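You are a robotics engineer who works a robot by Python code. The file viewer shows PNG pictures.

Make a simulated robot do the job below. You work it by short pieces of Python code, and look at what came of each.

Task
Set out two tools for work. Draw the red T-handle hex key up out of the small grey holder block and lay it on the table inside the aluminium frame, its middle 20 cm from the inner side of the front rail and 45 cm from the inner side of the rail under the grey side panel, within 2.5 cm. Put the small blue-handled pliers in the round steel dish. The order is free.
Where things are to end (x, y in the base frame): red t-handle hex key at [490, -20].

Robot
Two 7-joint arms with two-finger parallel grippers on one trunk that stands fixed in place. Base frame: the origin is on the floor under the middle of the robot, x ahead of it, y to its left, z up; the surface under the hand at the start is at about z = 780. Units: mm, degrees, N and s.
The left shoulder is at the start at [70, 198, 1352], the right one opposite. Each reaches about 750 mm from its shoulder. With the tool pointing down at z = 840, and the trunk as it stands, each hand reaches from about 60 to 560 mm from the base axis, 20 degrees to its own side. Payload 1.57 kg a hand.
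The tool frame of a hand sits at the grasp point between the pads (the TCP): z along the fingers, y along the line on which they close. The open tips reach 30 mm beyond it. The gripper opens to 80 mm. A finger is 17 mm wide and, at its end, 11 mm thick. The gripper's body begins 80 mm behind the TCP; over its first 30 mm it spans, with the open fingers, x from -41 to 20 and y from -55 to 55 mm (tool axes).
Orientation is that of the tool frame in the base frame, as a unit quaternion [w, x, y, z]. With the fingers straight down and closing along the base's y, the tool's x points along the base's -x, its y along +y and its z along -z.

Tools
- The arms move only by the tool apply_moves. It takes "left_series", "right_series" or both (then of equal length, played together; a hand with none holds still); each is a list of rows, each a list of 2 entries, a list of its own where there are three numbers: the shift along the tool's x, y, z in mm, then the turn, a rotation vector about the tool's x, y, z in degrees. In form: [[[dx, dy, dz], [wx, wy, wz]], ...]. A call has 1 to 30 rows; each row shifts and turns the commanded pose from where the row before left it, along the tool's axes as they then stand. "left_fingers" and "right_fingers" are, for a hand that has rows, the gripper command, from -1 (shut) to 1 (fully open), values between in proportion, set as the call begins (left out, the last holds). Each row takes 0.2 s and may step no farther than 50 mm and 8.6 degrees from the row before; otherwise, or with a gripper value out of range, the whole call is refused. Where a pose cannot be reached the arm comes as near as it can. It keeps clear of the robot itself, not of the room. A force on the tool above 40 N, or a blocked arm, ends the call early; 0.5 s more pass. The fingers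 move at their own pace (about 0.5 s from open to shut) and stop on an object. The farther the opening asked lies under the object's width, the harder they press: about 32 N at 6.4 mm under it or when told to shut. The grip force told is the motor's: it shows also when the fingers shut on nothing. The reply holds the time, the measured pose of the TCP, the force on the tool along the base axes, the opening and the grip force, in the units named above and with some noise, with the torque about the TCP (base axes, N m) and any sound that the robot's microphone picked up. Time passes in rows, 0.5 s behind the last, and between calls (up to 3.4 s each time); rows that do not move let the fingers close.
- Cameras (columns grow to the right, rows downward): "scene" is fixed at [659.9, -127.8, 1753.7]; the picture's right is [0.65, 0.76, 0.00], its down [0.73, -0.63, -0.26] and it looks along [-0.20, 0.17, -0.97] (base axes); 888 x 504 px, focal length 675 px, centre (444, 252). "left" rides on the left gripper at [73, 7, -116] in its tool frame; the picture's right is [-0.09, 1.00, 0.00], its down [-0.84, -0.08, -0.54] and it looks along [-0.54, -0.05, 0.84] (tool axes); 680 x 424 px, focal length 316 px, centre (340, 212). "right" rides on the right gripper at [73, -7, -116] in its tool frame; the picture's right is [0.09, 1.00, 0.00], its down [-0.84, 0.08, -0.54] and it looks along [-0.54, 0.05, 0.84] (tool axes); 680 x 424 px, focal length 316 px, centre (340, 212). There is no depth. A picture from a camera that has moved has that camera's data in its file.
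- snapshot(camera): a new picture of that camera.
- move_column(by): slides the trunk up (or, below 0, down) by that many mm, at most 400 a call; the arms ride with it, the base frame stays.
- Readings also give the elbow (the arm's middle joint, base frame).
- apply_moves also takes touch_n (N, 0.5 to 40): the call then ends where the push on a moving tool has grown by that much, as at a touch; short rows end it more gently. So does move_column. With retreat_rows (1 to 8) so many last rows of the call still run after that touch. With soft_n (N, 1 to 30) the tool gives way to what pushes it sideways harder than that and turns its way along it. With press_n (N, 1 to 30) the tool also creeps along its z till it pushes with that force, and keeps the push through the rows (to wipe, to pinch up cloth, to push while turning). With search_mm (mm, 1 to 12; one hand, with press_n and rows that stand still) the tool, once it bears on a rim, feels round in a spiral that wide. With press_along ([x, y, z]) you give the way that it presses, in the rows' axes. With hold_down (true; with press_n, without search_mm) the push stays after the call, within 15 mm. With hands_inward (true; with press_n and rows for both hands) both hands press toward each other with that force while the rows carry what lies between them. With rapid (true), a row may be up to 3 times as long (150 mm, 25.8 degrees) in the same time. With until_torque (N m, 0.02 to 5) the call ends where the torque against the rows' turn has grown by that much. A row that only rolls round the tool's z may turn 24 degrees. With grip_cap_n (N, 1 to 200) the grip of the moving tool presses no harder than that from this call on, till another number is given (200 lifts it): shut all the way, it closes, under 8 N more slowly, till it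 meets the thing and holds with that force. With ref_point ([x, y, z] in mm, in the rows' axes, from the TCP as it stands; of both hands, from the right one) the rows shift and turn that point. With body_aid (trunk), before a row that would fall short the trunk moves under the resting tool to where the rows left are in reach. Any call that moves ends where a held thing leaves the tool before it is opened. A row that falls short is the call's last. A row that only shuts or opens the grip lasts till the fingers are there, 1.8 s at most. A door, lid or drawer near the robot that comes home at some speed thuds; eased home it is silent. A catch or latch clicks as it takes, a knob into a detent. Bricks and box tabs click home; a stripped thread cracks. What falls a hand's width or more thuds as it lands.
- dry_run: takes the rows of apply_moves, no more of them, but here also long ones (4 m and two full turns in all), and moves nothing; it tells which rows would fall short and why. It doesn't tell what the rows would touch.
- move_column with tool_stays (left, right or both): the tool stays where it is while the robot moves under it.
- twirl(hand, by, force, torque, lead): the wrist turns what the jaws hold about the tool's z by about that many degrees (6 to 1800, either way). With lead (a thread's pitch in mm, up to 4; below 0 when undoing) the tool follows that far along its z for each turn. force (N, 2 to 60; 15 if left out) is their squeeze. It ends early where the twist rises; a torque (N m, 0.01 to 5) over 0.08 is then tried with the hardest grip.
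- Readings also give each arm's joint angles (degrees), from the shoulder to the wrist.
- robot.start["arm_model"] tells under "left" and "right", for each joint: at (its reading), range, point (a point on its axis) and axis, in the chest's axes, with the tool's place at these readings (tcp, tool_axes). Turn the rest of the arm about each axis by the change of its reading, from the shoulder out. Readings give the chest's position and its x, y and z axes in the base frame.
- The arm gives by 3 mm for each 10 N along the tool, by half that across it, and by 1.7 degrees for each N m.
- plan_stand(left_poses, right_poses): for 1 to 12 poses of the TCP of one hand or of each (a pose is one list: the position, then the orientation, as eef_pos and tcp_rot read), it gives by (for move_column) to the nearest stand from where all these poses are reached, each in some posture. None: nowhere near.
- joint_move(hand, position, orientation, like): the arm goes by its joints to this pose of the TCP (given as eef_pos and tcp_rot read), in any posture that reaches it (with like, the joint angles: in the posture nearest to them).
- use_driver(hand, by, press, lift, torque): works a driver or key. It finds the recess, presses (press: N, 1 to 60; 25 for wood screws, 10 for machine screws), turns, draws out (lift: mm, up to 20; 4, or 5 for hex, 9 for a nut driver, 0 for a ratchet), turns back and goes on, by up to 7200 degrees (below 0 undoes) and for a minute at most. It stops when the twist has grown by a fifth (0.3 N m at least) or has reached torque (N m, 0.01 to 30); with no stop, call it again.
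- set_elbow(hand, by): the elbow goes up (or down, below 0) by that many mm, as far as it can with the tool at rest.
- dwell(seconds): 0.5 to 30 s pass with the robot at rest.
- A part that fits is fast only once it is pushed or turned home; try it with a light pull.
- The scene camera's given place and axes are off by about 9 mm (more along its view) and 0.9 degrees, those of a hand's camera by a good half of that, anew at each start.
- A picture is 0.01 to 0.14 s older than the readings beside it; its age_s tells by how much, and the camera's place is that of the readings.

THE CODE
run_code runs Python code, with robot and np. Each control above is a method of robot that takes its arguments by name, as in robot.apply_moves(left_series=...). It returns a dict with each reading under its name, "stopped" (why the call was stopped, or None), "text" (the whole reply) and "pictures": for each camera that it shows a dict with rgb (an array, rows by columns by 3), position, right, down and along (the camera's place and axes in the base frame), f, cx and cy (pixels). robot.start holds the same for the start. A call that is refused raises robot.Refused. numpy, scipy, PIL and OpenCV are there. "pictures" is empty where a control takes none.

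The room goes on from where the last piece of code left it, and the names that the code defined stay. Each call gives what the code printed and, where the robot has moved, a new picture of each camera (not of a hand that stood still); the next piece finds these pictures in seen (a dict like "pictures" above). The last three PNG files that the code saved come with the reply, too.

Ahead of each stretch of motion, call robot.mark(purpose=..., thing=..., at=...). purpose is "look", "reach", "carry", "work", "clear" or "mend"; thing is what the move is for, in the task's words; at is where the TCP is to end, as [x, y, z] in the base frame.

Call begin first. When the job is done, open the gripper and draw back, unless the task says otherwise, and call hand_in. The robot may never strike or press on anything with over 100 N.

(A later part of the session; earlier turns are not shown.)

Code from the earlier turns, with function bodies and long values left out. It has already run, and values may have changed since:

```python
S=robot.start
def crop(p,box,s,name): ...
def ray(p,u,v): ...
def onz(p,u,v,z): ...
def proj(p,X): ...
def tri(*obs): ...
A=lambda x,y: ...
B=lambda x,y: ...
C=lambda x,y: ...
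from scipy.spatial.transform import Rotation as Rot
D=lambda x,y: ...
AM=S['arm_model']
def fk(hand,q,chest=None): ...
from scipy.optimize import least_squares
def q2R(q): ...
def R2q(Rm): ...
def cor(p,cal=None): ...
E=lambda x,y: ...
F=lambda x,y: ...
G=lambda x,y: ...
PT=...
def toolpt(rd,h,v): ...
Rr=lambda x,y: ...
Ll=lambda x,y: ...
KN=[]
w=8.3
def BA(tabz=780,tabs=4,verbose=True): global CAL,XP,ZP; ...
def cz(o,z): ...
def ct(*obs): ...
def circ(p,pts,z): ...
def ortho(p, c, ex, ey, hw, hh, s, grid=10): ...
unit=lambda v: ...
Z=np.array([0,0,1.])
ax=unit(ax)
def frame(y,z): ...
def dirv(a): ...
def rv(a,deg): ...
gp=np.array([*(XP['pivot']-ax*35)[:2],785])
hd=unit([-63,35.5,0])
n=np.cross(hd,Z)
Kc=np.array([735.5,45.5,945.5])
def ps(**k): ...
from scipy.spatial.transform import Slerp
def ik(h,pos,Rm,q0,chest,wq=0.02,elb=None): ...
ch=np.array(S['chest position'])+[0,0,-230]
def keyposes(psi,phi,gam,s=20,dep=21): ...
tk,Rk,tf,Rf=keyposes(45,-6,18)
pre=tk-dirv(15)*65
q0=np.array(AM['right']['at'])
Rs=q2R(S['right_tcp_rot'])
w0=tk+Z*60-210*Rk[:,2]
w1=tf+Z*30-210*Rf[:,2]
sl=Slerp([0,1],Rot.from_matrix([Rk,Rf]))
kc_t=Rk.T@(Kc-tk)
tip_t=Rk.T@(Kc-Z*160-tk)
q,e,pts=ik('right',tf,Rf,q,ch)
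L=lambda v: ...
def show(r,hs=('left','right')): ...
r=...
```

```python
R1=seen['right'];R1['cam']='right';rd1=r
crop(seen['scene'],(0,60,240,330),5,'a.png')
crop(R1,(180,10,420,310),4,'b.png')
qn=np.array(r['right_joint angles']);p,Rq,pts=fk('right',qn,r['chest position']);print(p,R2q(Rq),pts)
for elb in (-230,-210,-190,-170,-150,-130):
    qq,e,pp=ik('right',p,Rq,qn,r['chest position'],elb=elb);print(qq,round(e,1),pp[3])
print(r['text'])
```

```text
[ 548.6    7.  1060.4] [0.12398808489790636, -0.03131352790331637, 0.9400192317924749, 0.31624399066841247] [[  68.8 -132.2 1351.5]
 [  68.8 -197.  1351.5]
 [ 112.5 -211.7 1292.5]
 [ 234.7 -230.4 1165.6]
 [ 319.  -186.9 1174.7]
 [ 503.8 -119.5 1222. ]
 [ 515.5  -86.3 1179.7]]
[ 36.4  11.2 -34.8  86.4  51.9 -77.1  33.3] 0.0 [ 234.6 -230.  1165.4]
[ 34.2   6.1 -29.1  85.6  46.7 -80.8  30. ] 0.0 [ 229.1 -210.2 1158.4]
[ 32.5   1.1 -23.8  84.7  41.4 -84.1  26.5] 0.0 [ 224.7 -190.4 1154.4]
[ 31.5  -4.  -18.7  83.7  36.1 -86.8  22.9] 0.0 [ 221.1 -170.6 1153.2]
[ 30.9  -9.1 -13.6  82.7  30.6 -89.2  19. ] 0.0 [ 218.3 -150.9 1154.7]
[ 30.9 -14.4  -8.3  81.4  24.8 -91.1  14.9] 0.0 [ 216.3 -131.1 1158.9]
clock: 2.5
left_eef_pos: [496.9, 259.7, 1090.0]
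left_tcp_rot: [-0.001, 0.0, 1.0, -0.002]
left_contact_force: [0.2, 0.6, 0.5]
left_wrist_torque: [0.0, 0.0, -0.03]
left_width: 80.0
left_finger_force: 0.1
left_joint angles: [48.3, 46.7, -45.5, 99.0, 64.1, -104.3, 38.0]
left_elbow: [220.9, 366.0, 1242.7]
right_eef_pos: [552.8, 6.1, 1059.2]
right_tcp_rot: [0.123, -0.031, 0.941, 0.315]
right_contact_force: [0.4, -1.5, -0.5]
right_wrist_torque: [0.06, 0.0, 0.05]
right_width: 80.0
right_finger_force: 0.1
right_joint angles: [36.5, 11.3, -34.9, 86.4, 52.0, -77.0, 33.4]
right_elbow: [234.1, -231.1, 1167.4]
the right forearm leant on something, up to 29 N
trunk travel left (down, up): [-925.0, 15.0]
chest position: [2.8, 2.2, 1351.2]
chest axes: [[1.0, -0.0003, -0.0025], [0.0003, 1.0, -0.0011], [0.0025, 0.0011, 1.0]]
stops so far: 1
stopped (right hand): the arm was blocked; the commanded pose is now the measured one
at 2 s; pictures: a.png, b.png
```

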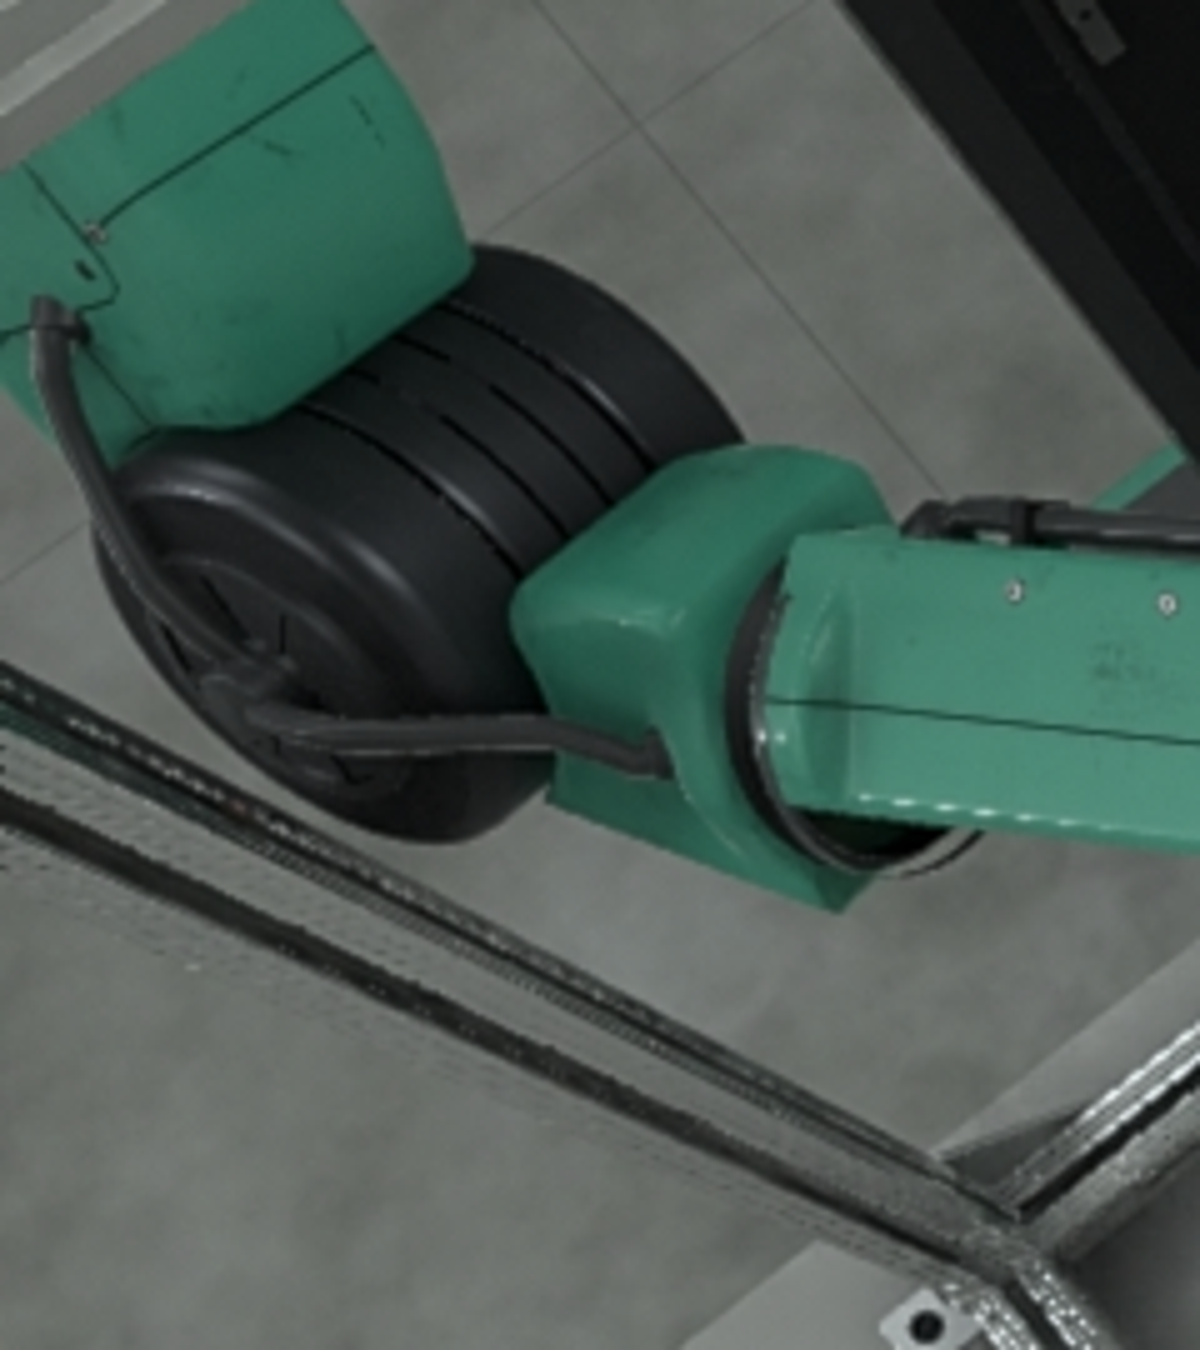

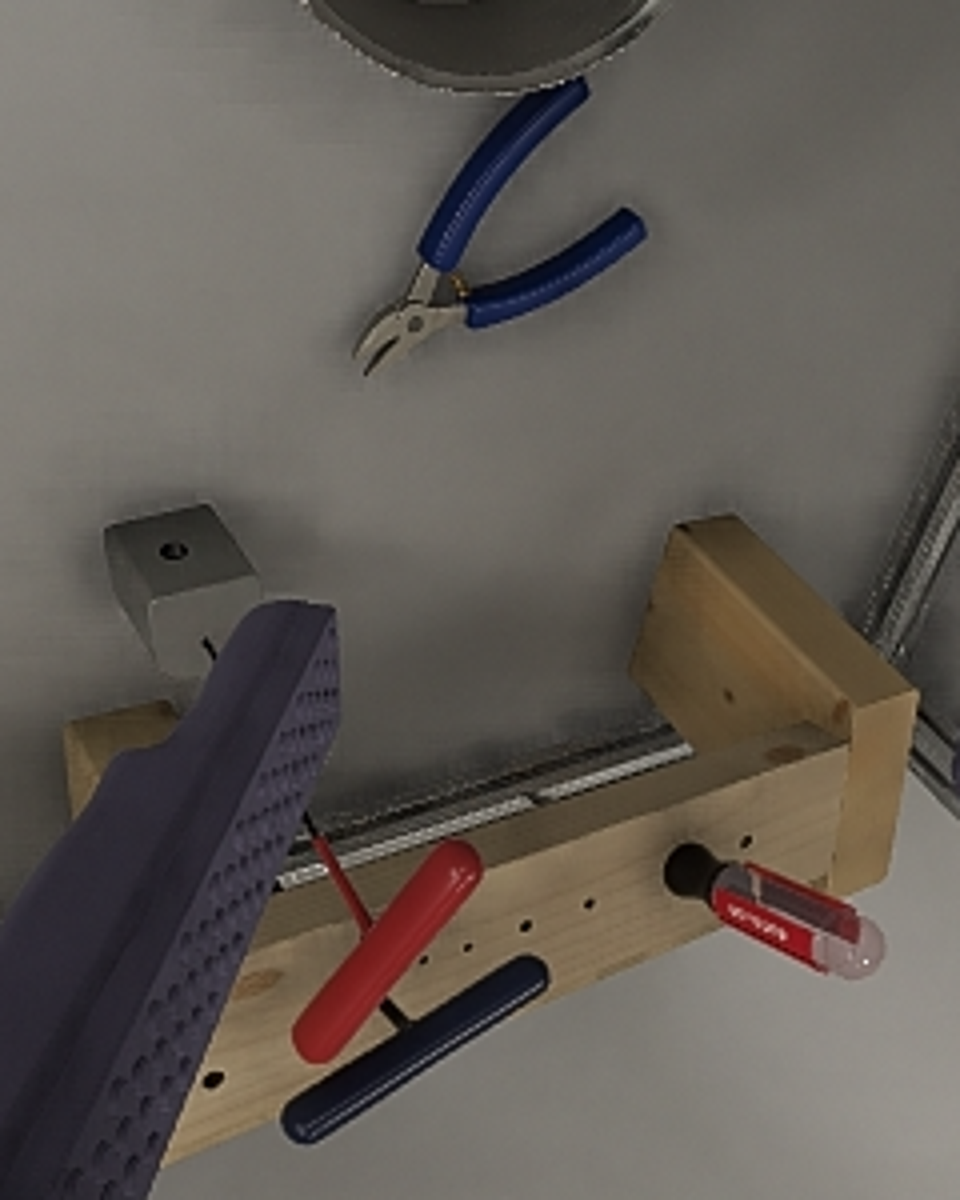

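```python
robot.mark(purpose='mend',thing='red T-handle hex key',at=L(r['right_eef_pos']))
r=robot.set_elbow(hand='right',by=-13);show(r)
H=lambda x,y:(R1,180+x/4,10+y/4)
for nme,o in dict(h2=H(633,224),spring=H(460,286),pivot=H(416,324),ho1=H(213,1079),ho8=H(424,960),ho9=H(468,947),ho10=H(525,926),ho11=H(589,904),ho12=H(746,842),rc3=H(674,526),rc2=H(848,742),speck=(R1,18.5,207.5)).items(): PT[nme][0].append(o)
PT['kn']=([A(332,647),H(457,866)],None);PT['kf']=([A(414,955),B(212,880),H(319,1037)],None)
PT['hole']=([A(260,807),H(206,640)],None);PT['sleeve']=([A(325,804),H(320,842)],None)
PT['b1']=([A(636,765),F(1195,593),H(528,977)],None);PT['b2']=([A(461,1047),H(305,1121)],None)
BA()
```

```text
stopped None chest [3.3, 2.6, 1350.7]
left [497.1, 259.8, 1089.9] [-0.001, 0.0, 1.0, -0.002] [0.1, 0.2, 0.3] [0.0, 0.01, 0.02] 80.0 0.0 [48.4, 46.6, -45.5, 99.1, 64.2, -104.4, 38.1] [220.9, 366.0, 1242.7]
right [553.1, 7.3, 1059.3] [0.122, -0.031, 0.941, 0.316] [0.1, -0.2, 0.5] [-0.01, 0.02, 0.01] 80.0 0.0 [33.6, 4.6, -27.3, 85.3, 45.1, -82.0, 29.0] [229.9, -203.3, 1154.7]
['stops so far: 1']
{'scene': [-4.71, -5.39, -0.31, 0.13, -0.93, 0.46], 'left': [-2.47, -1.18, -4.95, -0.16, -0.31, 0.24], 'right': [-0.67, -5.87, 0.66, -0.95, -0.21, -0.19]} {'dish': np.float64(790.4), 'pl': np.float64(788.4), 'pl2': np.float64(790.9), 'rack': np.float64(922.3), 'tab': np.float64(783.6)} 50.88613550508998
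h1 [576.8 175.3 788.3] [array([ 0.1, -0. ]), array([-0.1, -0. ])]
h2 [620.4 209.  788.1] [array([-0.2,  0.1]), array([-0. ,  0.3]), array([-0.1,  0.3]), array([ 0.4, -0.5])]
spring [637.6 143.7 788.6] [array([-0.2, -0.2]), array([0.1, 0. ]), array([ 0.7, -0. ]), array([-0.8,  0.1])]
pivot [647.6 128.6 790.8] [array([-0. , -0.1]), array([0.3, 0.2]), array([-0.4,  0. ])]
dish [494.7 123.4 790.9] [array([ 1., -0.]), array([-0.5, -0.1]), array([ 0. , -0.4])]
ho1 [780.4   3.5 934.5] [array([-0.4,  0.7]), array([ 1.1, 10.1]), array([-0.2, -4.1])]
ho2 [805.1   6.  926.9] [array([-0.1,  0.2]), array([ 0.3, -0. ])]
ho3 [792.7 -50.5 922.5] [array([-0. ,  0.2]), array([ 0.2, -0.2])]
ho4 [792.9 -69.9 922.5] [array([-0. ,  0.1]), array([ 0.1, -0.2])]
ho5 [ 792.1 -109.9  922.2] [array([0., 0.]), array([-0.,  0.])]
ho6 [ 791.2 -136.4  922.1] [array([0.1, 0.1]), array([-0.1, -0. ])]
ho7 [ 791.5 -197.9  922.4] [array([-0. , -0.1]), array([0., 0.])]
ho8 [792.5  78.5 922. ] [array([-0.1, -0.2]), array([0.1, 0.1]), array([-0. ,  0.3])]
ho9 [794.3  95.1 922.1] [array([ 0.1, -0.1]), array([-0.1,  0. ]), array([0. , 0.1])]
ho10 [795.2 117.7 922.2] [array([0. , 0.1]), array([-0.1, -0.1]), array([0.2, 0. ])]
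ho11 [796.5 144.4 922.4] [array([-0.1,  0.2]), array([0.1, 0. ]), array([ 0.1, -0.2])]
ho12 [796.9 217.9 922.5] [array([-0. ,  0.1]), array([-0.1,  0.1]), array([ 0.1, -0.1]), array([ 0.1, -0.1])]
speck [ 751.3 -158.6  783.6] [array([1.2, 0.1]), array([ 0.2, -0.2]), array([-0.3,  0.3])]
ply [ 811.1 -149.4  783.4] [array([0.2, 0.4]), array([-0.2, -0.2])]
ply2 [ 811.8 -150.   799.9] [array([-0. ,  0.2]), array([ 0. , -0.2])]
rc1 [ 763.7 -210.7  912. ] [array([ 0. , -0.3]), array([-0. ,  0.4])]
rc2 [770.7 269.6 912.7] [array([ 0.2, -0.2]), array([-0.3,  0.3]), array([-0.3, -0.3]), array([ 0.3, -0.1])]
rc3 [758.3 271.7 783.6] [array([-0.4,  0.4]), array([ 0. , -0.2]), array([0.4, 0.2]), array([0.3, 0. ])]
kn [704.   62.4 951.4] [array([-0. ,  0.1]), array([ 0., -0.])]
kf [766.8  28.7 947.5] [array([ 0.3, -0.8]), array([-0.4,  0.1]), array([-0.2,  0.1])]
hole [730.3  48.5 820.3] [array([-0.,  0.]), array([ 0., -0.])]
sleeve [732.6  45.2 908.5] [array([ 0.3, -0.6]), array([-0.6,  0.2])]
b1 [769.9  95.9 952.2] [array([-0.1,  0.2]), array([-0.1,  0.7]), array([ 0.1, -1.5])]
b2 [786.6  19.5 959.8] [array([ 0.2, -0.3]), array([-0.3,  0.1])]
[array([1.2, 0.3]), array([ 1.2, -0.2]), array([-0.6, -0.4]), array([-1.1,  0.1]), array([ 0.1, -0.4]), array([-0.3, -0. ]), array([-0.2, -0. ]), array([0.6, 0.8]), array([-0.7, -0.2])]
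at 3 s; pictures: scene
```

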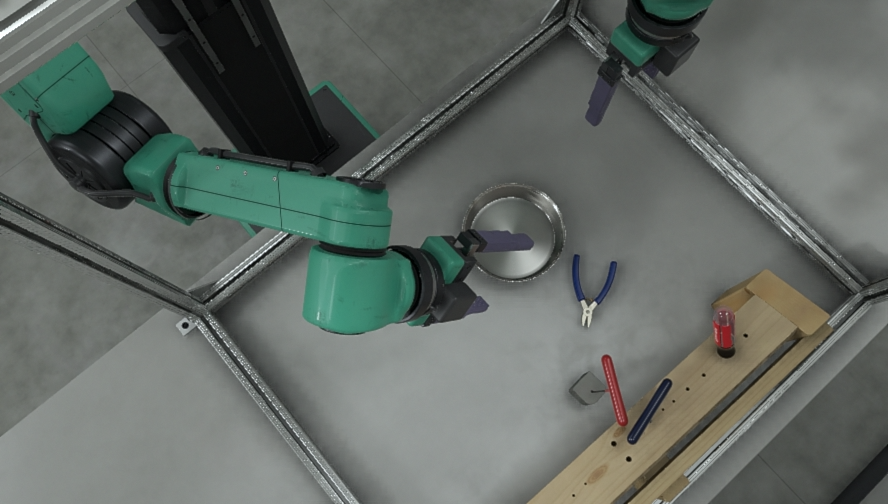

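```python
PT['ho2'][0].append(PT['ho1'][0].pop());BA(verbose=False)
for k in ('kn','kf','hole','sleeve','b1','b2','pivot','dish'): print(k,XP[k])
def pose(r,h): return np.array(r[h+'_eef_pos'],float),q2R(r[h+'_tcp_rot'])
def rows_of(p0,Rm0,poses):
    out=[]
    for p,Rm in poses:
        out.append([[round(float(x),3) for x in Rm0.T@(p-p0)],[round(float(x),3) for x in np.degrees(Rot.from_matrix(Rm0.T@Rm).as_rotvec())]]);p0,Rm0=p,Rm
    return out
def lin(p0,Ra,p1,Rb,ref=(0,0,0),step=35,ang=8,ease=True,N=None):
    ref=np.array(ref,float);sl=Slerp([0,1],Rot.from_matrix([Ra,Rb]));a0=p0+Ra@ref;a1=p1+Rb@ref
    for N_ in ([N] if N else range(1,80)):
        wv=np.ones(N_)
        if ease and N_>2: wv[0]=wv[-1]=0.5
        ts=np.clip(np.cumsum(wv)/wv.sum(),0,1);out=[]
        for t in ts:
            Rm=sl(t).as_matrix();out.append((a0+(a1-a0)*t-Rm@ref,Rm))
        rw=np.array(rows_of(p0,Ra,out))
        if N or (np.linalg.norm(rw[:,0],axis=1).max()<=step and np.linalg.norm(rw[:,1],axis=1).max()<=ang): return out
def sim(r,h,poses,every=1):
    q=np.array(r[h+'_joint angles'])
    for i,(p,Rm) in enumerate(poses):
        q,e,pts=ik(h,p-[3,0,-1.5],Rm,q,r['chest position'])
        if i%every==0 or i==len(poses)-1: print(i,p,q,round(e,1),pts[3])
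Kc=(XP['kn']+XP['kf'])/2
tk,Rk,tf,Rf=keyposes(45,-6,18)
pre=tk-dirv(8)*58
p0,Ra=pose(r,'right');path=lin(p0,Ra,pre+Z*230,Rk,ref=(0,0,-210));sim(r,'right',path)
rw=rows_of(p0,Ra,path);print(robot.dry_run(right_series=rw)['text'])
robot.mark(purpose='reach',thing='red T-handle hex key',at=L(pre))
r=robot.apply_moves(right_series=rw[:3],right_fingers=0.1);show(r,['right'])
if r['stopped'] is None and r['right_elbow'][1]>-203:
    r=robot.apply_moves(right_series=rw[3:]);show(r)
    done_rest=True
else: done_rest=False
```

```text
{'scene': [-3.31, -5.65, -0.24, 0.11, -1.02, 0.45], 'left': [-2.47, -0.97, -4.92, -0.09, -0.3, 0.2], 'right': [-0.54, -5.68, 0.65, -0.88, -0.24, -0.23]} {'dish': np.float64(790.1), 'pl': np.float64(787.9), 'pl2': np.float64(790.4), 'rack': np.float64(921.9), 'tab': np.float64(783.0)} 27.658795297394633
kn [704.1  62.5 951.2]
kf [766.9  28.9 947.1]
hole [730.2  48.5 820. ]
sleeve [732.7  45.3 908.3]
b1 [769.9  96.1 951.9]
b2 [786.7  19.7 959.7]
pivot [647.5 128.6 790.3]
dish [494.4 123.3 790.6]
0 [ 558.1   15.3 1063.7] [ 33.4   3.4 -26.2  84.7  45.6 -79.6  29.6] 0.0 [ 227.6 -199.4 1155.8]
1 [ 568.6   29.1 1074. ] [ 32.    1.4 -23.8  84.4  46.4 -74.4  30.6] 0.0 [ 223.4 -191.6 1152.5]
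2 [ 579.5   40.1 1085.9] [ 30.8  -0.6 -21.5  84.1  47.4 -69.3  31.3] 0.0 [ 219.4 -183.8 1149.8]
3 [ 590.7   48.  1099. ] [ 29.7  -2.6 -19.   83.8  48.6 -64.3  31.6] 0.0 [ 215.6 -176.  1147.6]
4 [ 601.8   52.6 1113.1] [ 28.7  -4.7 -16.5  83.5  50.3 -59.3  31.5] 0.0 [ 211.9 -168.4 1145.9]
5 [ 612.7   53.9 1127.6] [ 27.8  -6.7 -14.   83.2  52.4 -54.5  31. ] 0.0 [ 208.5 -161.  1144.8]
6 [ 623.1   51.9 1142.3] [ 27.   -8.6 -11.4  83.   55.1 -49.9  29.9] 0.0 [ 205.4 -153.9 1144. ]
7 [ 632.9   46.5 1156.8] [ 26.3 -10.4  -8.7  82.7  58.6 -45.6  28.3] 0.0 [ 202.6 -147.3 1143.7]
8 [ 641.7   38.1 1170.5] [ 25.8 -12.1  -5.9  82.5  63.  -41.6  25.9] 0.0 [ 200.1 -141.3 1143.6]
9 [ 645.8   32.7 1177. ] [ 25.5 -13.   -4.4  82.3  65.6 -39.8  24.4] 0.0 [ 199.  -138.4 1143.6]
every row is in reach
stopped None chest [4.4, 0.4, 1349.7]
right [578.3, 37.0, 1086.4] [0.172, 0.057, 0.881, 0.437] [-0.3, -0.4, -0.5] [-0.01, 0.01, -0.05] 44.3 0.1 [30.2, -0.3, -21.6, 85.2, 47.1, -69.3, 31.8] [220.0, -189.8, 1146.4]
["right joints allow a turn about the tool's z of: [60.0, -220.0]", 'stops so far: 1']
stopped None chest [2.5, 0.7, 1350.8]
left [497.2, 260.0, 1089.8] [-0.001, 0.0, 1.0, -0.002] [0.1, -0.6, 0.2] [-0.02, -0.01, 0.0] 80.0 0.0 [48.3, 46.7, -45.5, 98.9, 64.1, -104.3, 37.9] [223.0, 364.8, 1242.6]
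right [644.5, 29.5, 1176.1] [0.275, 0.265, 0.617, 0.688] [0.1, 0.5, 0.1] [-0.01, -0.04, -0.03] 44.3 0.0 [24.7, -10.4, -7.2, 83.6, 66.8, -37.8, 26.1] [197.4, -150.6, 1142.8]
["right joints allow a turn about the tool's z of: [10.0, -210.0]", 'stops so far: 1']
at 7 s; pictures: scene, right
```

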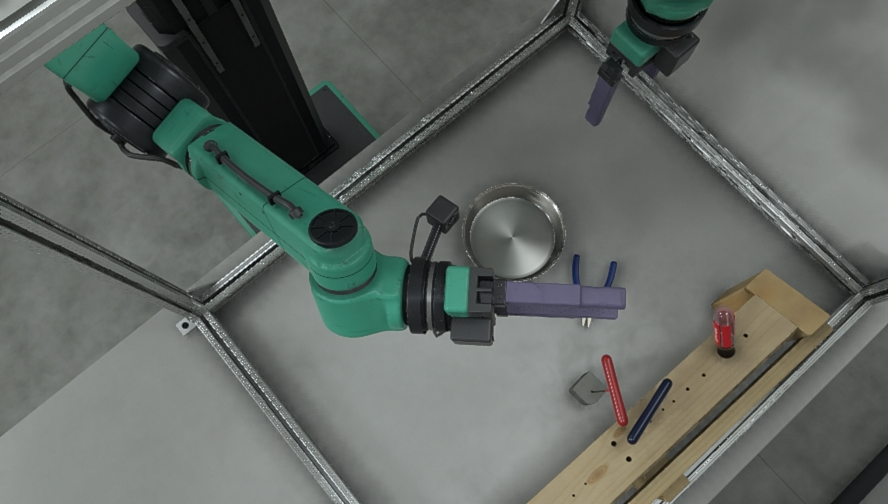

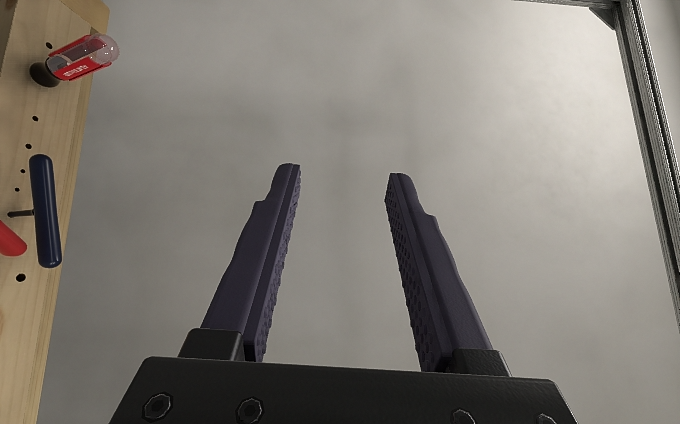

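```python
R2=seen['right'];R2['cam']='right';SC2=seen['scene'];SC2['cam']='scene';rd2=r
def carry_path(tk,Rk,tf,Rf,Kc,lift=60,N=16,hover=25,Lk=165):
    kc_t=Rk.T@(Kc-tk);sl=Slerp([0,1],Rot.from_matrix([Rk,Rf]));Kf=tf+Rf@kc_t
    w0=tk-210*Rk[:,2];w1=tf-210*Rf[:,2]
    wv=np.ones(N);wv[0]=wv[-1]=.5;out=[]
    for t in np.clip(np.cumsum(wv)/wv.sum(),0,1):
        Rm=sl(t).as_matrix();d=Rm@Rk.T@-Z
        K=Kc+(Kf-Kc)*t
        tipz=(Kc[2]+lift-Lk)*(1-t)+(Kf[2]+hover)*t
        K[2]=tipz-d[2]*Lk
        out.append((K-Rm@kc_t,Rm))
    return out
p0,Ra=pose(r,'right')
def test(psi,phi,gam,dz=230,v=False):
    tk,Rk,tf,Rf=keyposes(psi,phi,gam)
    path=lin(p0-Z*dz,Ra,tk,Rk,N=3)+lin(tk,Rk,tk+Z*60,Rk,N=2)+carry_path(tk,Rk,tf,Rf,Kc)+[(tf,Rf)]
    up=[(p+Z*dz,Rm) for p,Rm in path]
    print(psi,phi,gam,robot.dry_run(right_series=rows_of(p0,Ra,up))['text'])
    if v:
        sim(r,'right',up);print([ (p-210*Rm[:,2]) for p,Rm in path])
test(45,-6,18,v=True);test(45,-6,0);test(45,-10,10);test(50,-6,10)
crop(SC2,(280,170,660,380),4,'a.png')
```

```text
45 -6 18 every row is in reach
0 [ 659.2   32.3 1176.3] [ 29.5 -10.4  -6.3  76.9  69.8 -37.2  23. ] 0.0 [ 213.1 -150.2 1151.2]
1 [ 688.6   37.9 1176.8] [ 38.8 -10.9  -3.8  63.   76.3 -36.6  15.1] 0.0 [ 243.5 -149.2 1177.5]
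2 [ 703.2   40.7 1177. ] [ 44.6 -11.3  -1.7  53.8  80.6 -36.7   9. ] 0.0 [ 260.3 -148.9 1196.4]
3 [ 703.2   40.7 1207. ] [ 43.8 -11.6  -3.8  60.5  73.  -36.2  19.5] 0.0 [ 257.6 -146.6 1193.9]
4 [ 703.2   40.7 1237. ] [ 44.2 -12.1  -5.   65.1  66.1 -36.7  28.2] 0.0 [ 258.2 -143.7 1195.6]
5 [ 697.1   39.9 1237.4] [ 41.8 -13.5  -5.9  70.1  55.7 -37.9  37.3] 0.0 [ 250.5 -137.3 1188.8]
6 [ 685.1   38.2 1236.6] [ 38.6 -17.   -6.2  76.9  38.4 -42.6  50.2] 0.0 [ 238.5 -122.5 1182.3]
7 [ 673.4   36.8 1233.9] [ 36.7 -19.9  -7.1  81.4  25.6 -48.3  59.2] 0.0 [ 230.2 -110.2 1180.1]
8 [ 662.    35.5 1229.3] [ 35.6 -22.1  -8.4  84.2  15.5 -54.   65.9] 0.0 [ 224.6 -100.6 1180.2]
9 [ 650.9   34.4 1222.7] [ 35.1 -23.  -10.8  85.8   7.8 -59.6  72.2] 0.0 [ 221.8  -96.1 1180.2]
10 [ 640.    33.5 1214.3] [ 35.1 -23.  -13.7  86.4   2.1 -65.1  78. ] 0.0 [ 221.3  -94.8 1180.5]
11 [ 629.4   32.6 1204.2] [ 35.5 -23.  -16.4  86.   -2.5 -70.6  82.7] 0.0 [ 222.   -93.7 1181.9]
12 [ 619.1   31.8 1192.4] [ 36.3 -23.  -18.8  84.6  -6.  -75.9  86.9] 0.0 [ 223.7  -92.6 1184.1]
13 [ 608.9   31.  1179.1] [ 37.3 -23.  -21.1  82.4  -8.5 -80.9  90.6] 0.0 [ 226.2  -91.7 1187. ]
14 [ 599.    30.3 1164.4] [ 38.6 -23.  -23.2  79.3 -10.2 -85.5  94.1] 0.0 [ 229.3  -90.8 1190.7]
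15 [ 589.2   29.6 1148.5] [ 40.1 -23.  -25.4  75.4 -11.  -89.6  97.6] 0.0 [ 233.   -89.9 1195.1]
16 [ 579.6   28.8 1131.5] [ 42.  -23.  -27.5  70.6 -10.8 -93.3 101. ] 0.0 [ 237.4  -89.1 1200.5]
17 [ 570.1   27.9 1113.8] [ 44.3 -23.  -30.   64.8  -9.3 -96.3 104.7] 0.0 [ 242.6  -88.1 1207.2]
18 [ 560.7   27.  1095.4] [ 47.3 -23.  -33.1  58.   -6.2 -98.6 108.6] 0.0 [ 248.8  -86.9 1216.1]
19 [ 551.3   25.9 1076.6] [  51.3  -23.   -37.7   49.5   -0.2 -100.   113.1] 0.0 [ 256.5  -85.3 1228.6]
20 [ 546.6   25.4 1067.1] [  54.   -23.   -41.4   44.5    4.7 -100.1  115.6] 0.0 [ 261.   -84.  1237.1]
21 [ 546.6   25.4 1042.1] [ 53.1 -23.  -43.1  41.    5.4 -95.8 116.5] 0.0 [ 258.7  -83.4 1233.8]
[array([ 511.3, -115.3,  925.6]), array([ 540.6, -109.6,  925.8]), array([ 555.3, -106.8,  925.9]), array([ 555.3, -106.8,  955.9]), array([ 555.3, -106.8,  985.9]), array([ 545.7, -105.3,  997.4]), array([ 528.3, -100.9, 1019. ]), array([ 513.3,  -94.5, 1038.5]), array([ 500.7,  -86.5, 1055.7]), array([ 490.6,  -76.8, 1070.4]), array([ 482.9,  -65.7, 1082.2]), array([ 477.6,  -53.3, 1091.1]), array([ 474.6,  -39.9, 1096.9]), array([ 473.7,  -25.5, 1099.5]), array([ 474.9,  -10.6, 1098.8]), array([ 477.9,    4.8, 1094.8]), array([ 482.7,   20.3, 1087.6]), array([ 488.8,   35.7, 1077.3]), array([ 496.2,   50.9, 1063.8]), array([ 504.6,   65.5, 1047.5]), array([ 509.1,   72.5, 1038.3]), array([ 509.1,   72.5, 1013.3])]
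45 -6 0 right hand would fall short: row 22 (row 22: the arm would meet the robot's body; short by 25.0 mm and 0.0 degrees; another posture of the arm reaches the last pose; with body_aid the robot looks for a place from which the rows are in reach)
45 -10 10 every row is in reach
50 -6 10 every row is in reach
at 7 s; pictures: scene, a.png
```

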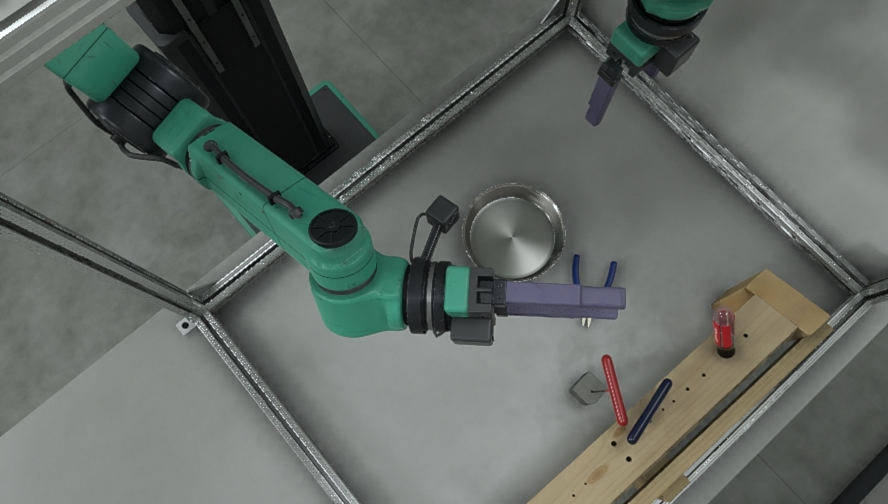

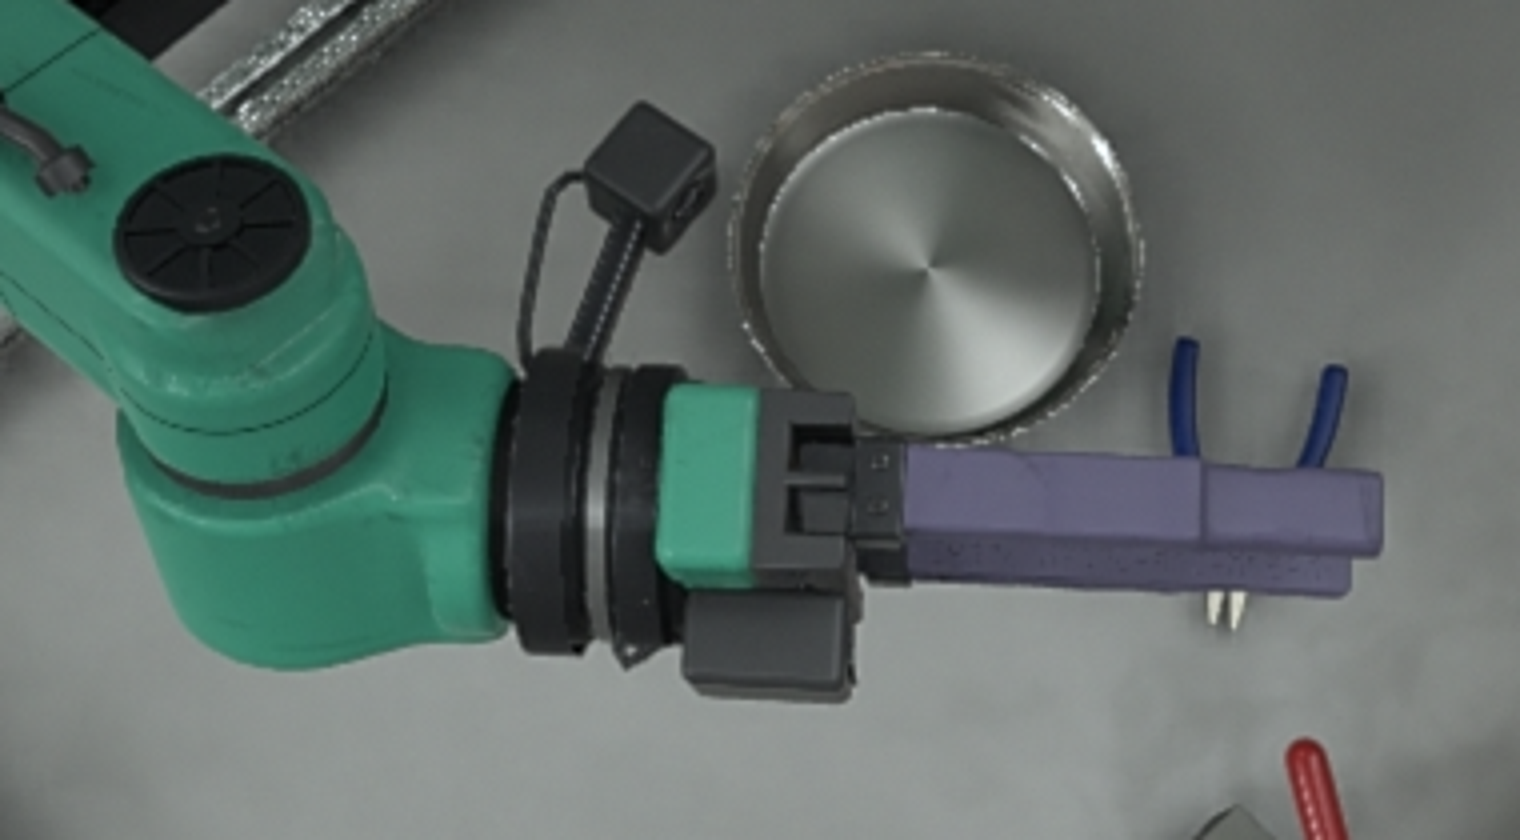

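```python
robot.mark(purpose='reach',thing='red T-handle hex key',at=L(pre))
r=robot.move_column(by=-228);show(r)
```

```text
stopped None chest [1.7, 0.9, 1123.9]
left [495.8, 260.7, 861.8] [-0.001, 0.0, 1.0, -0.002] [-0.2, -0.3, -0.5] [0.0, 0.01, 0.0] 80.0 0.1 [48.5, 46.5, -45.5, 98.7, 64.0, -104.3, 37.9] [221.8, 364.2, 1014.3]
right [643.7, 29.9, 951.0] [0.276, 0.265, 0.616, 0.688] [-0.1, -1.0, 0.3] [-0.02, -0.01, -0.01] 44.3 0.1 [24.8, -10.4, -7.3, 83.7, 66.6, -37.7, 26.3] [196.0, -147.0, 912.8]
['stops so far: 1']
at 10 s; pictures: scene, right, left
```

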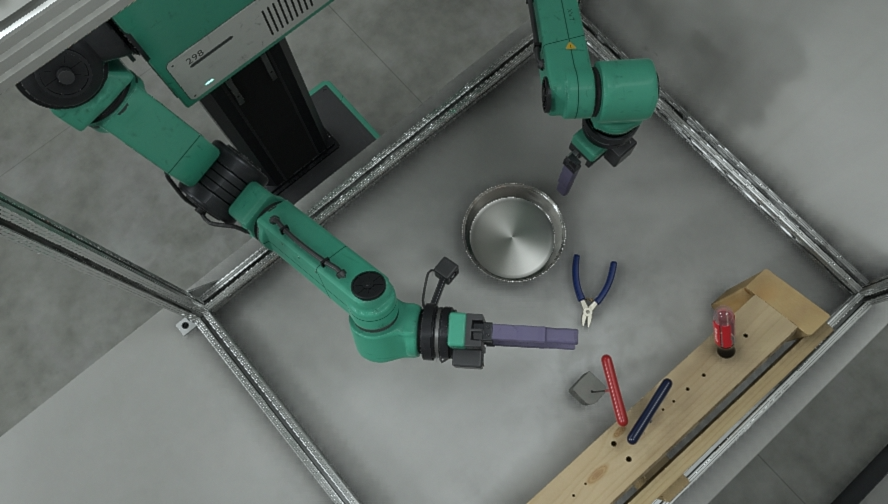

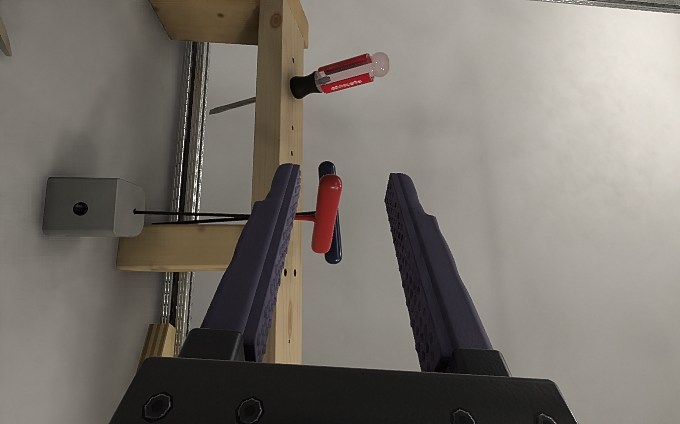

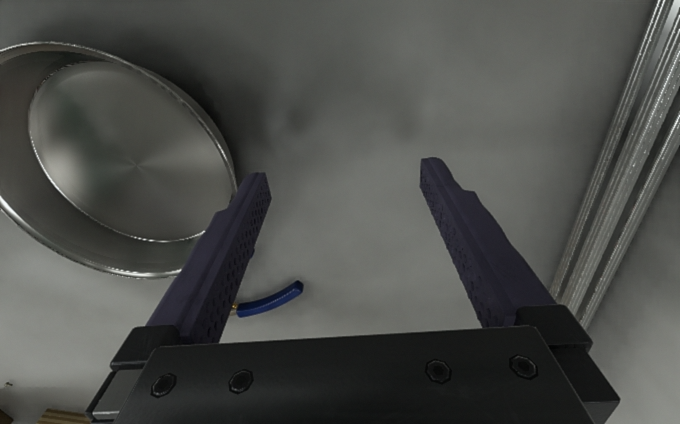

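```python
R3=seen['right'];R3['cam']='right';SC3=seen['scene'];SC3['cam']='scene';L3=seen['left'];L3['cam']='left';rd3=r
crop(R3,(240,110,420,290),7,'a.png')
crop(R3,(30,150,270,280),6,'b.png')
crop(SC3,(530,150,680,440),5,'c.png')
for k in ('kn','kf','hole','sleeve','b1','b2','ho1','ho2','ho10','ho11','ho12'): print(k,(proj(cor(R3),XP[k])-[240,110])*7)
```

```text
kn [629.8 519.5]
kf [554.  949.6]
hole [-771.9  716.7]
sleeve [180.6 757.8]
b1 [589.3 403.8]
b2 [ 647.5 1036.4]
ho1 [ 306.5 1148. ]
ho2 [ 376.1 1148.5]
ho10 [353.5 306.1]
ho11 [357.9 125.9]
ho12 [ 364.  -348.6]
at 10 s; pictures: a.png, b.png, c.png
```

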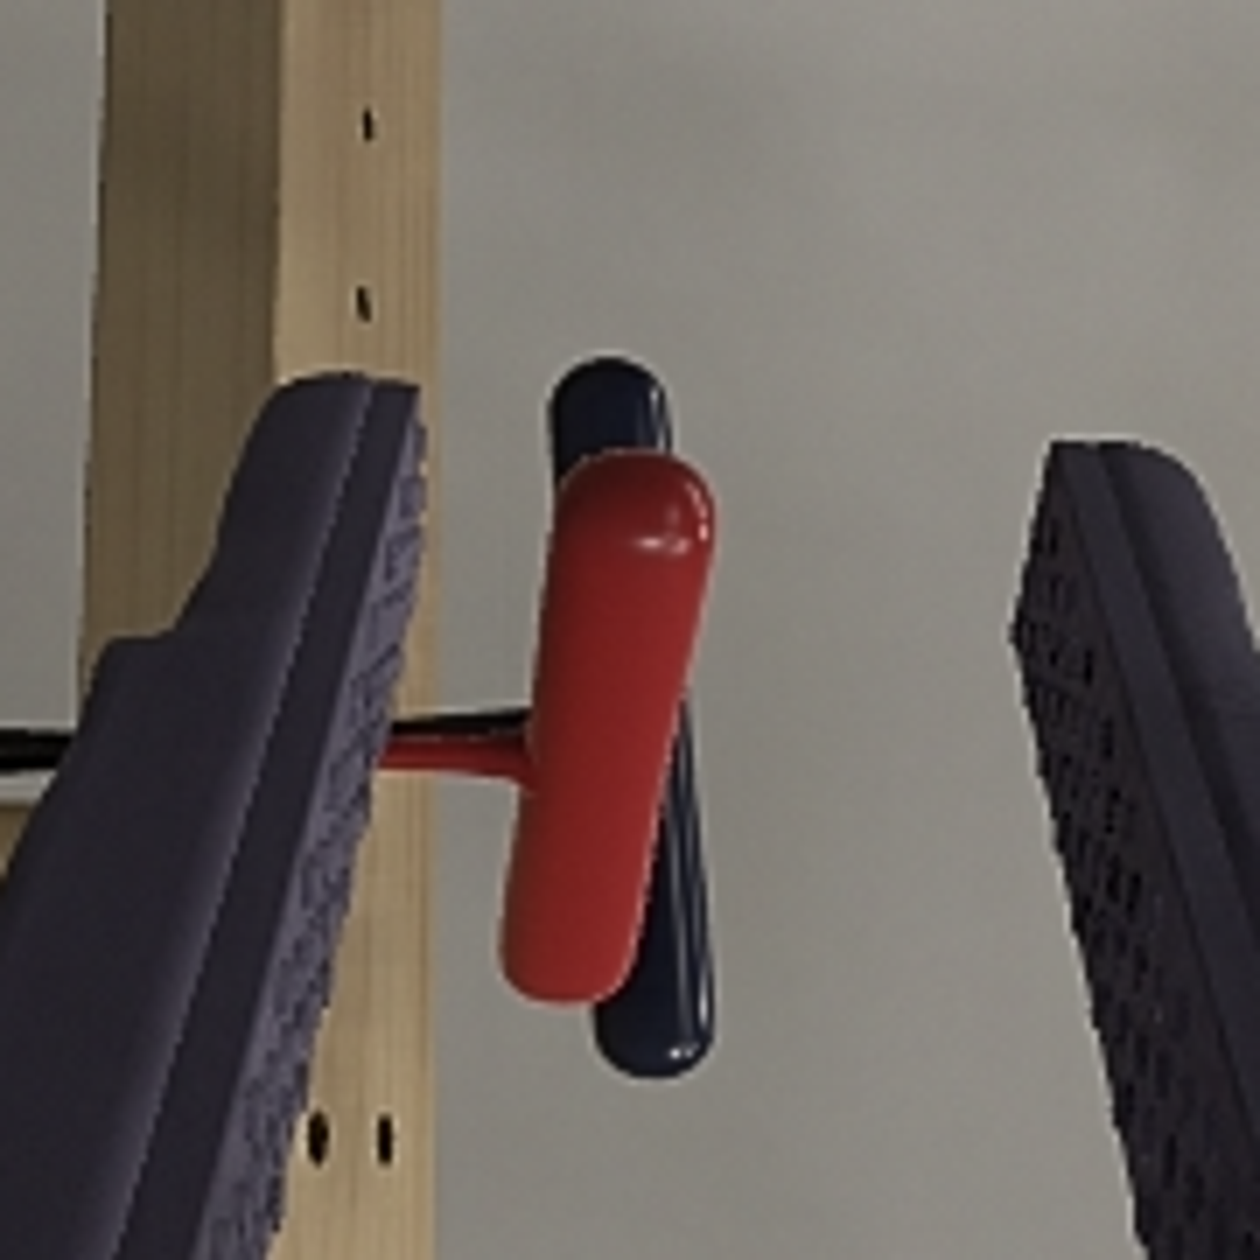

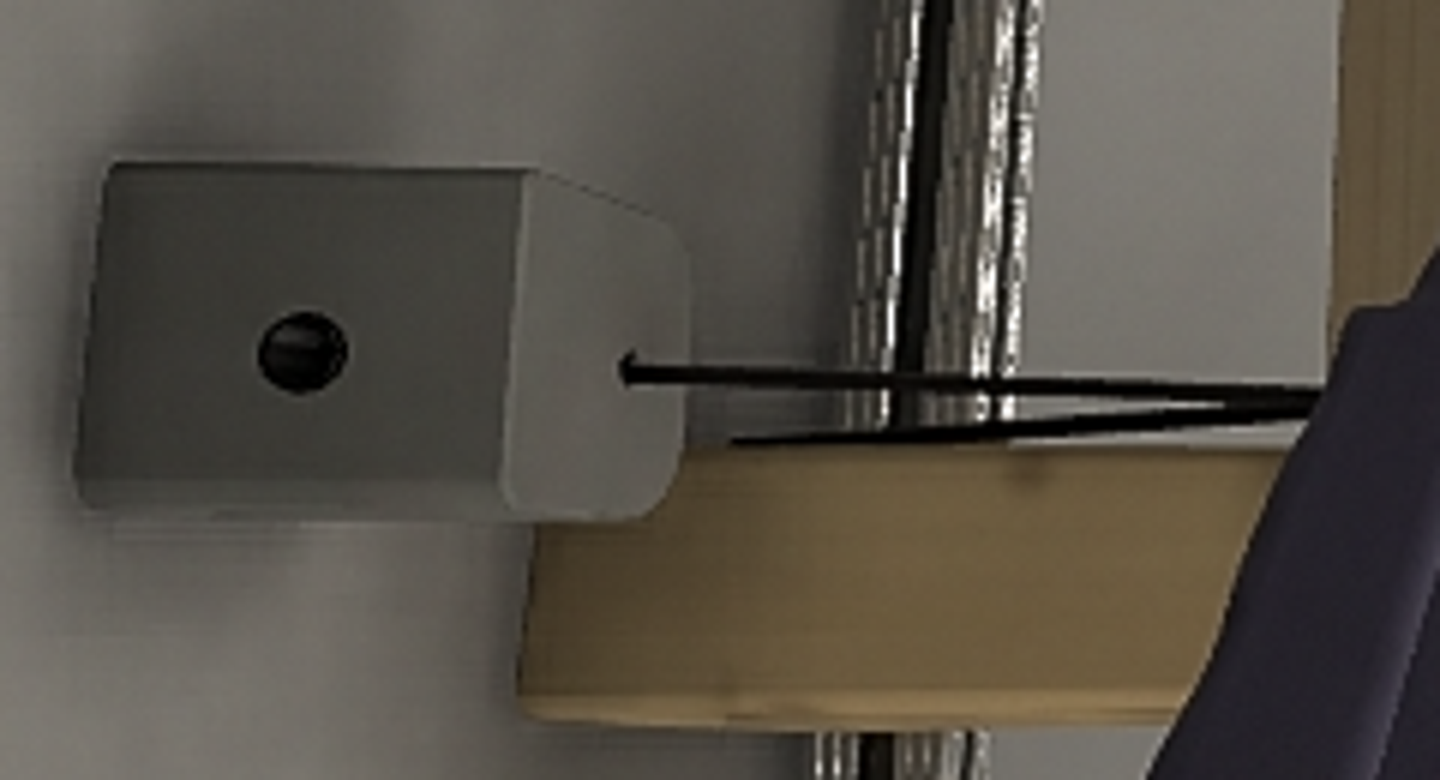

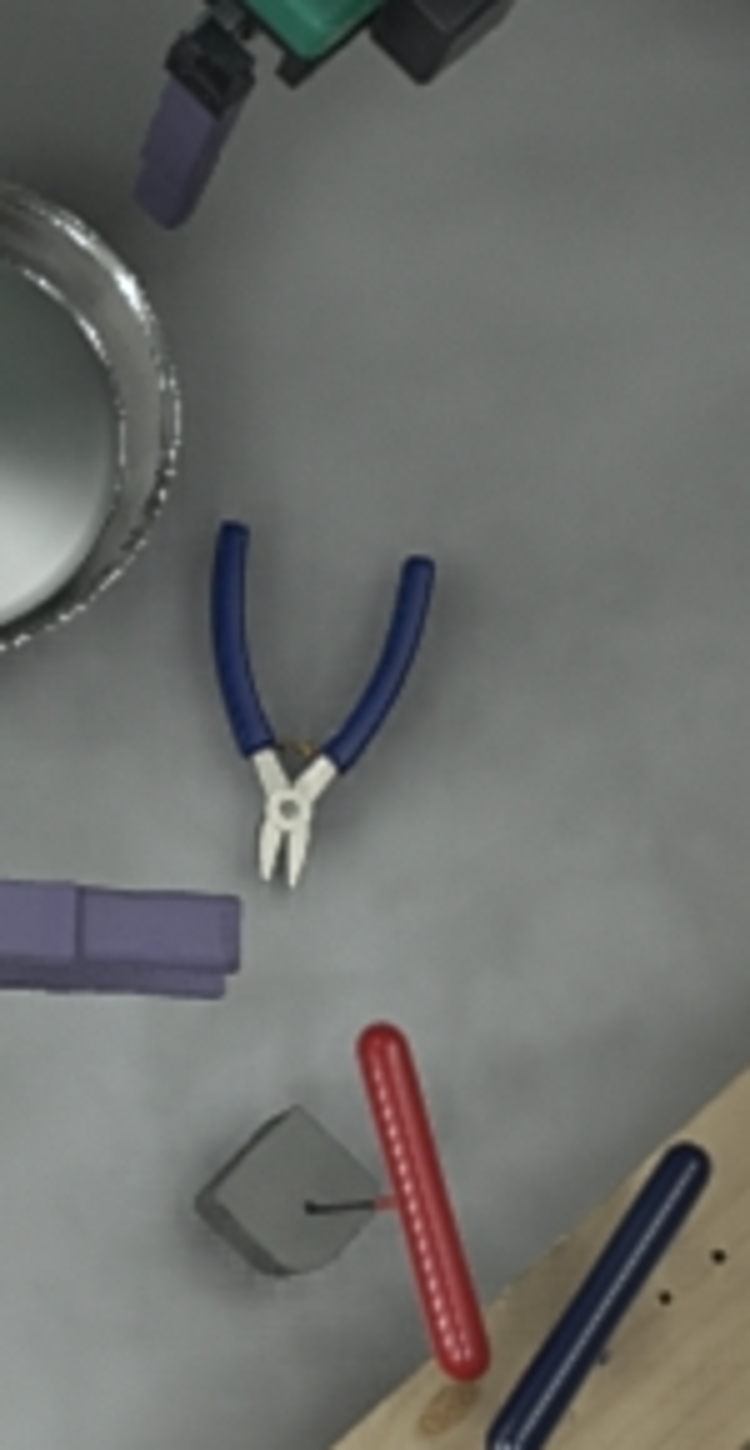

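```python
J=lambda x,y:(R3,240+x/7,110+y/7)
Kk=lambda x,y:(R3,30+x/6,150+y/6)
for nme,o in dict(kn=J(635,528),kf=J(568,943),hole=Kk(626,372),b2=J(654,1022),b1=J(610,414),ho1=J(318,1138),ho2=J(385,1139),ho10=J(363,304),ho11=J(368,126),ho12=(R3,293.3,61.3)).items(): PT[nme][0].append(o)
PT['spring'][0].append((L3,235,307));PT['h2'][0].append((L3,299,287));PT['speck'][0].append((L3,9,384.5));PT['dish'][0].append((L3,136,166))
KN.append((toolpt(rd3,'right',[-8.5,-22.15,30]),(SC3,575.0,349.4),0.8))
KN.append((toolpt(rd3,'right',[8.5,28,30]),(SC3,578,329.4),1.0))
KN.append((toolpt(rd2,'right',[-8.5,-22.15,30]),(SC2,617.75,318.75),1.0))
KN.append((toolpt(rd2,'right',[8.5,28,30]),(SC2,625.75,288.25),1.2))
for v,o in [([w,-22.15,30],J(420,387)),([w,22.15,30],J(1051,441)),([-w,22.15,30],J(1008,632))]: KN.append((toolpt(rd3,'right',v),o,0.8))
BA(tabs=6)
p0,Ra=pose(r,'right')
for k in ('kn','kf'): print(k,'tool',Ra.T@(XP[k]-p0))
print('handle dia',162/7/R3['f']*np.linalg.norm(XP['kn']-cor(R3)['position']),135/7/R3['f']*np.linalg.norm(XP['kf']-cor(R3)['position']))
```

```text
{'scene': [-2.18, -2.28, -0.63, 0.29, -1.11, 0.32], 'left': [-2.22, -0.52, -5.44, -0.03, -0.39, 0.1], 'right': [-1.2, -5.06, -0.23, -0.84, -0.2, -0.3]} {'dish': np.float64(791.9), 'pl': np.float64(787.5), 'pl2': np.float64(790.8), 'rack': np.float64(922.5), 'tab': np.float64(783.5)} 53.32306771078833
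h1 [576.4 174.8 787.6] [array([0.1, 0.2]), array([ 0. , -0.2])]
h2 [619.5 208.4 787.4] [array([-0.4,  0.2]), array([-0.7, -0.1]), array([-0.1, -0.1]), array([ 0.5, -1. ]), array([0.4, 1.3])]
spring [637.9 144.4 787.3] [array([ 0.5, -0.1]), array([0. , 0.1]), array([ 1.8, -0.1]), array([-0.1,  0. ]), array([-1.4, -0.1])]
pivot [647.2 128.1 790.7] [array([-0.1, -0.1]), array([0. , 0.3]), array([-0. , -0.1])]
dish [493.2 121.8 792.4] [array([ 0.1, -0.5]), array([-0.5, -0.5]), array([-1., -1.]), array([0.5, 0.6])]
ho1 [782.9   7.  919. ] [array([ 0.1, -0. ]), array([0.6, 0.1]), array([-0.1,  0.4])]
ho2 [805.4   6.5 926.4] [array([0.1, 0. ]), array([ 0.5, -0.2]), array([0.4, 0.2]), array([-0.1,  0.7])]
ho3 [793.1 -50.4 922.5] [array([-0.1,  0.2]), array([ 0.2, -0.1])]
ho4 [793.4 -69.8 922.5] [array([-0.1,  0.1]), array([ 0.2, -0.1])]
ho5 [ 792.2 -110.   922.5] [array([-0. ,  0.1]), array([ 0. , -0.1])]
ho6 [ 791.4 -136.6  922.4] [array([-0. ,  0.1]), array([-0. , -0.2])]
ho7 [ 791.8 -198.1  922.8] [array([-0.1, -0. ]), array([ 0.2, -0.1])]
ho8 [792.6  78.2 922. ] [array([-0.2, -0.1]), array([0. , 0.2]), array([0.2, 0.2])]
ho9 [794.4  94.9 922.2] [array([0., 0.]), array([-0.2,  0.1]), array([ 0.2, -0. ])]
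ho10 [795.  117.7 922.4] [array([0., 0.]), array([-0.1,  0. ]), array([ 0.5, -0.1]), array([-0.1,  0.2])]
ho11 [796.3 144.2 922.6] [array([-0.1,  0.2]), array([-0. ,  0.1]), array([ 0.3, -0.2]), array([-0.2,  0. ])]
ho12 [796.6 217.6 922.5] [array([-0. ,  0.2]), array([-0.5,  0.2]), array([-0.2,  0.1]), array([ 0.2, -0.1]), array([-0. , -0.8])]
speck [ 751.7 -159.8  783.3] [array([0.7, 0.1]), array([ 0.3, -0.3]), array([-0.5, -0.1]), array([0.1, 0.8])]
ply [ 811.1 -149.8  783.4] [array([0. , 0.4]), array([-0.1, -0.4])]
ply2 [ 811.3 -150.2  800.6] [array([-0. ,  0.2]), array([ 0. , -0.3])]
rc1 [ 763.6 -210.9  912.8] [array([ 0. , -0.2]), array([-0. ,  0.2])]
rc2 [770.2 269.5 912.6] [array([ 0.3, -0.3]), array([-0.6,  0.3]), array([-0.3, -0.3]), array([ 0.5, -0.2])]
rc3 [757.4 271.4 783.6] [array([-0.4,  0.5]), array([-0.1, -0.2]), array([0.4, 0.2]), array([ 0.6, -0.1])]
kn [704.5  61.7 951.2] [array([-0.2,  0.5]), array([-0.2,  0.1]), array([ 0.1, -0.4])]
kf [766.7  28.7 948. ] [array([ 0.2, -1.1]), array([-0.3,  0.4]), array([ 0.4, -0. ]), array([-0.3,  0.5])]
hole [729.8  48.  822.1] [array([-0.2, -0.1]), array([0.8, 0.5]), array([-0.2,  0.1])]
sleeve [732.9  44.8 908.4] [array([ 0.2, -0.4]), array([-0.4,  0.1])]
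b1 [770.1  95.  953.6] [array([-0.2,  0.6]), array([-1. ,  1.7]), array([ 0.4, -0.5]), array([-0.3, -0.5])]
b2 [787.   19.7 960. ] [array([ 0.4, -0.4]), array([ 0.3, -0.1]), array([-0.1,  1.4])]
[array([ 2.7, -0.6]), array([ 2.6, -1.2]), array([-0.1, -1. ]), array([-0.6, -0.7]), array([ 0.5, -0.9]), array([-0.4, -0.2]), array([-0.4, -0.2]), array([0.9, 0.2]), array([-0.4, -0.6]), array([ 0.1, -0.1]), array([0.4, 0.3]), array([-0.1, -0.3]), array([-0.2,  0.6]), array([0.2, 0.2]), array([-1.5,  0.4]), array([-1. ,  1.2])]
kn tool [-20.5  -5.9  65.2]
kf tool [-87.9  -9.4  85.6]
handle dia 14.900505977403645 15.777828368121673
at 10 s; pictures: none, as the robot has not moved
```

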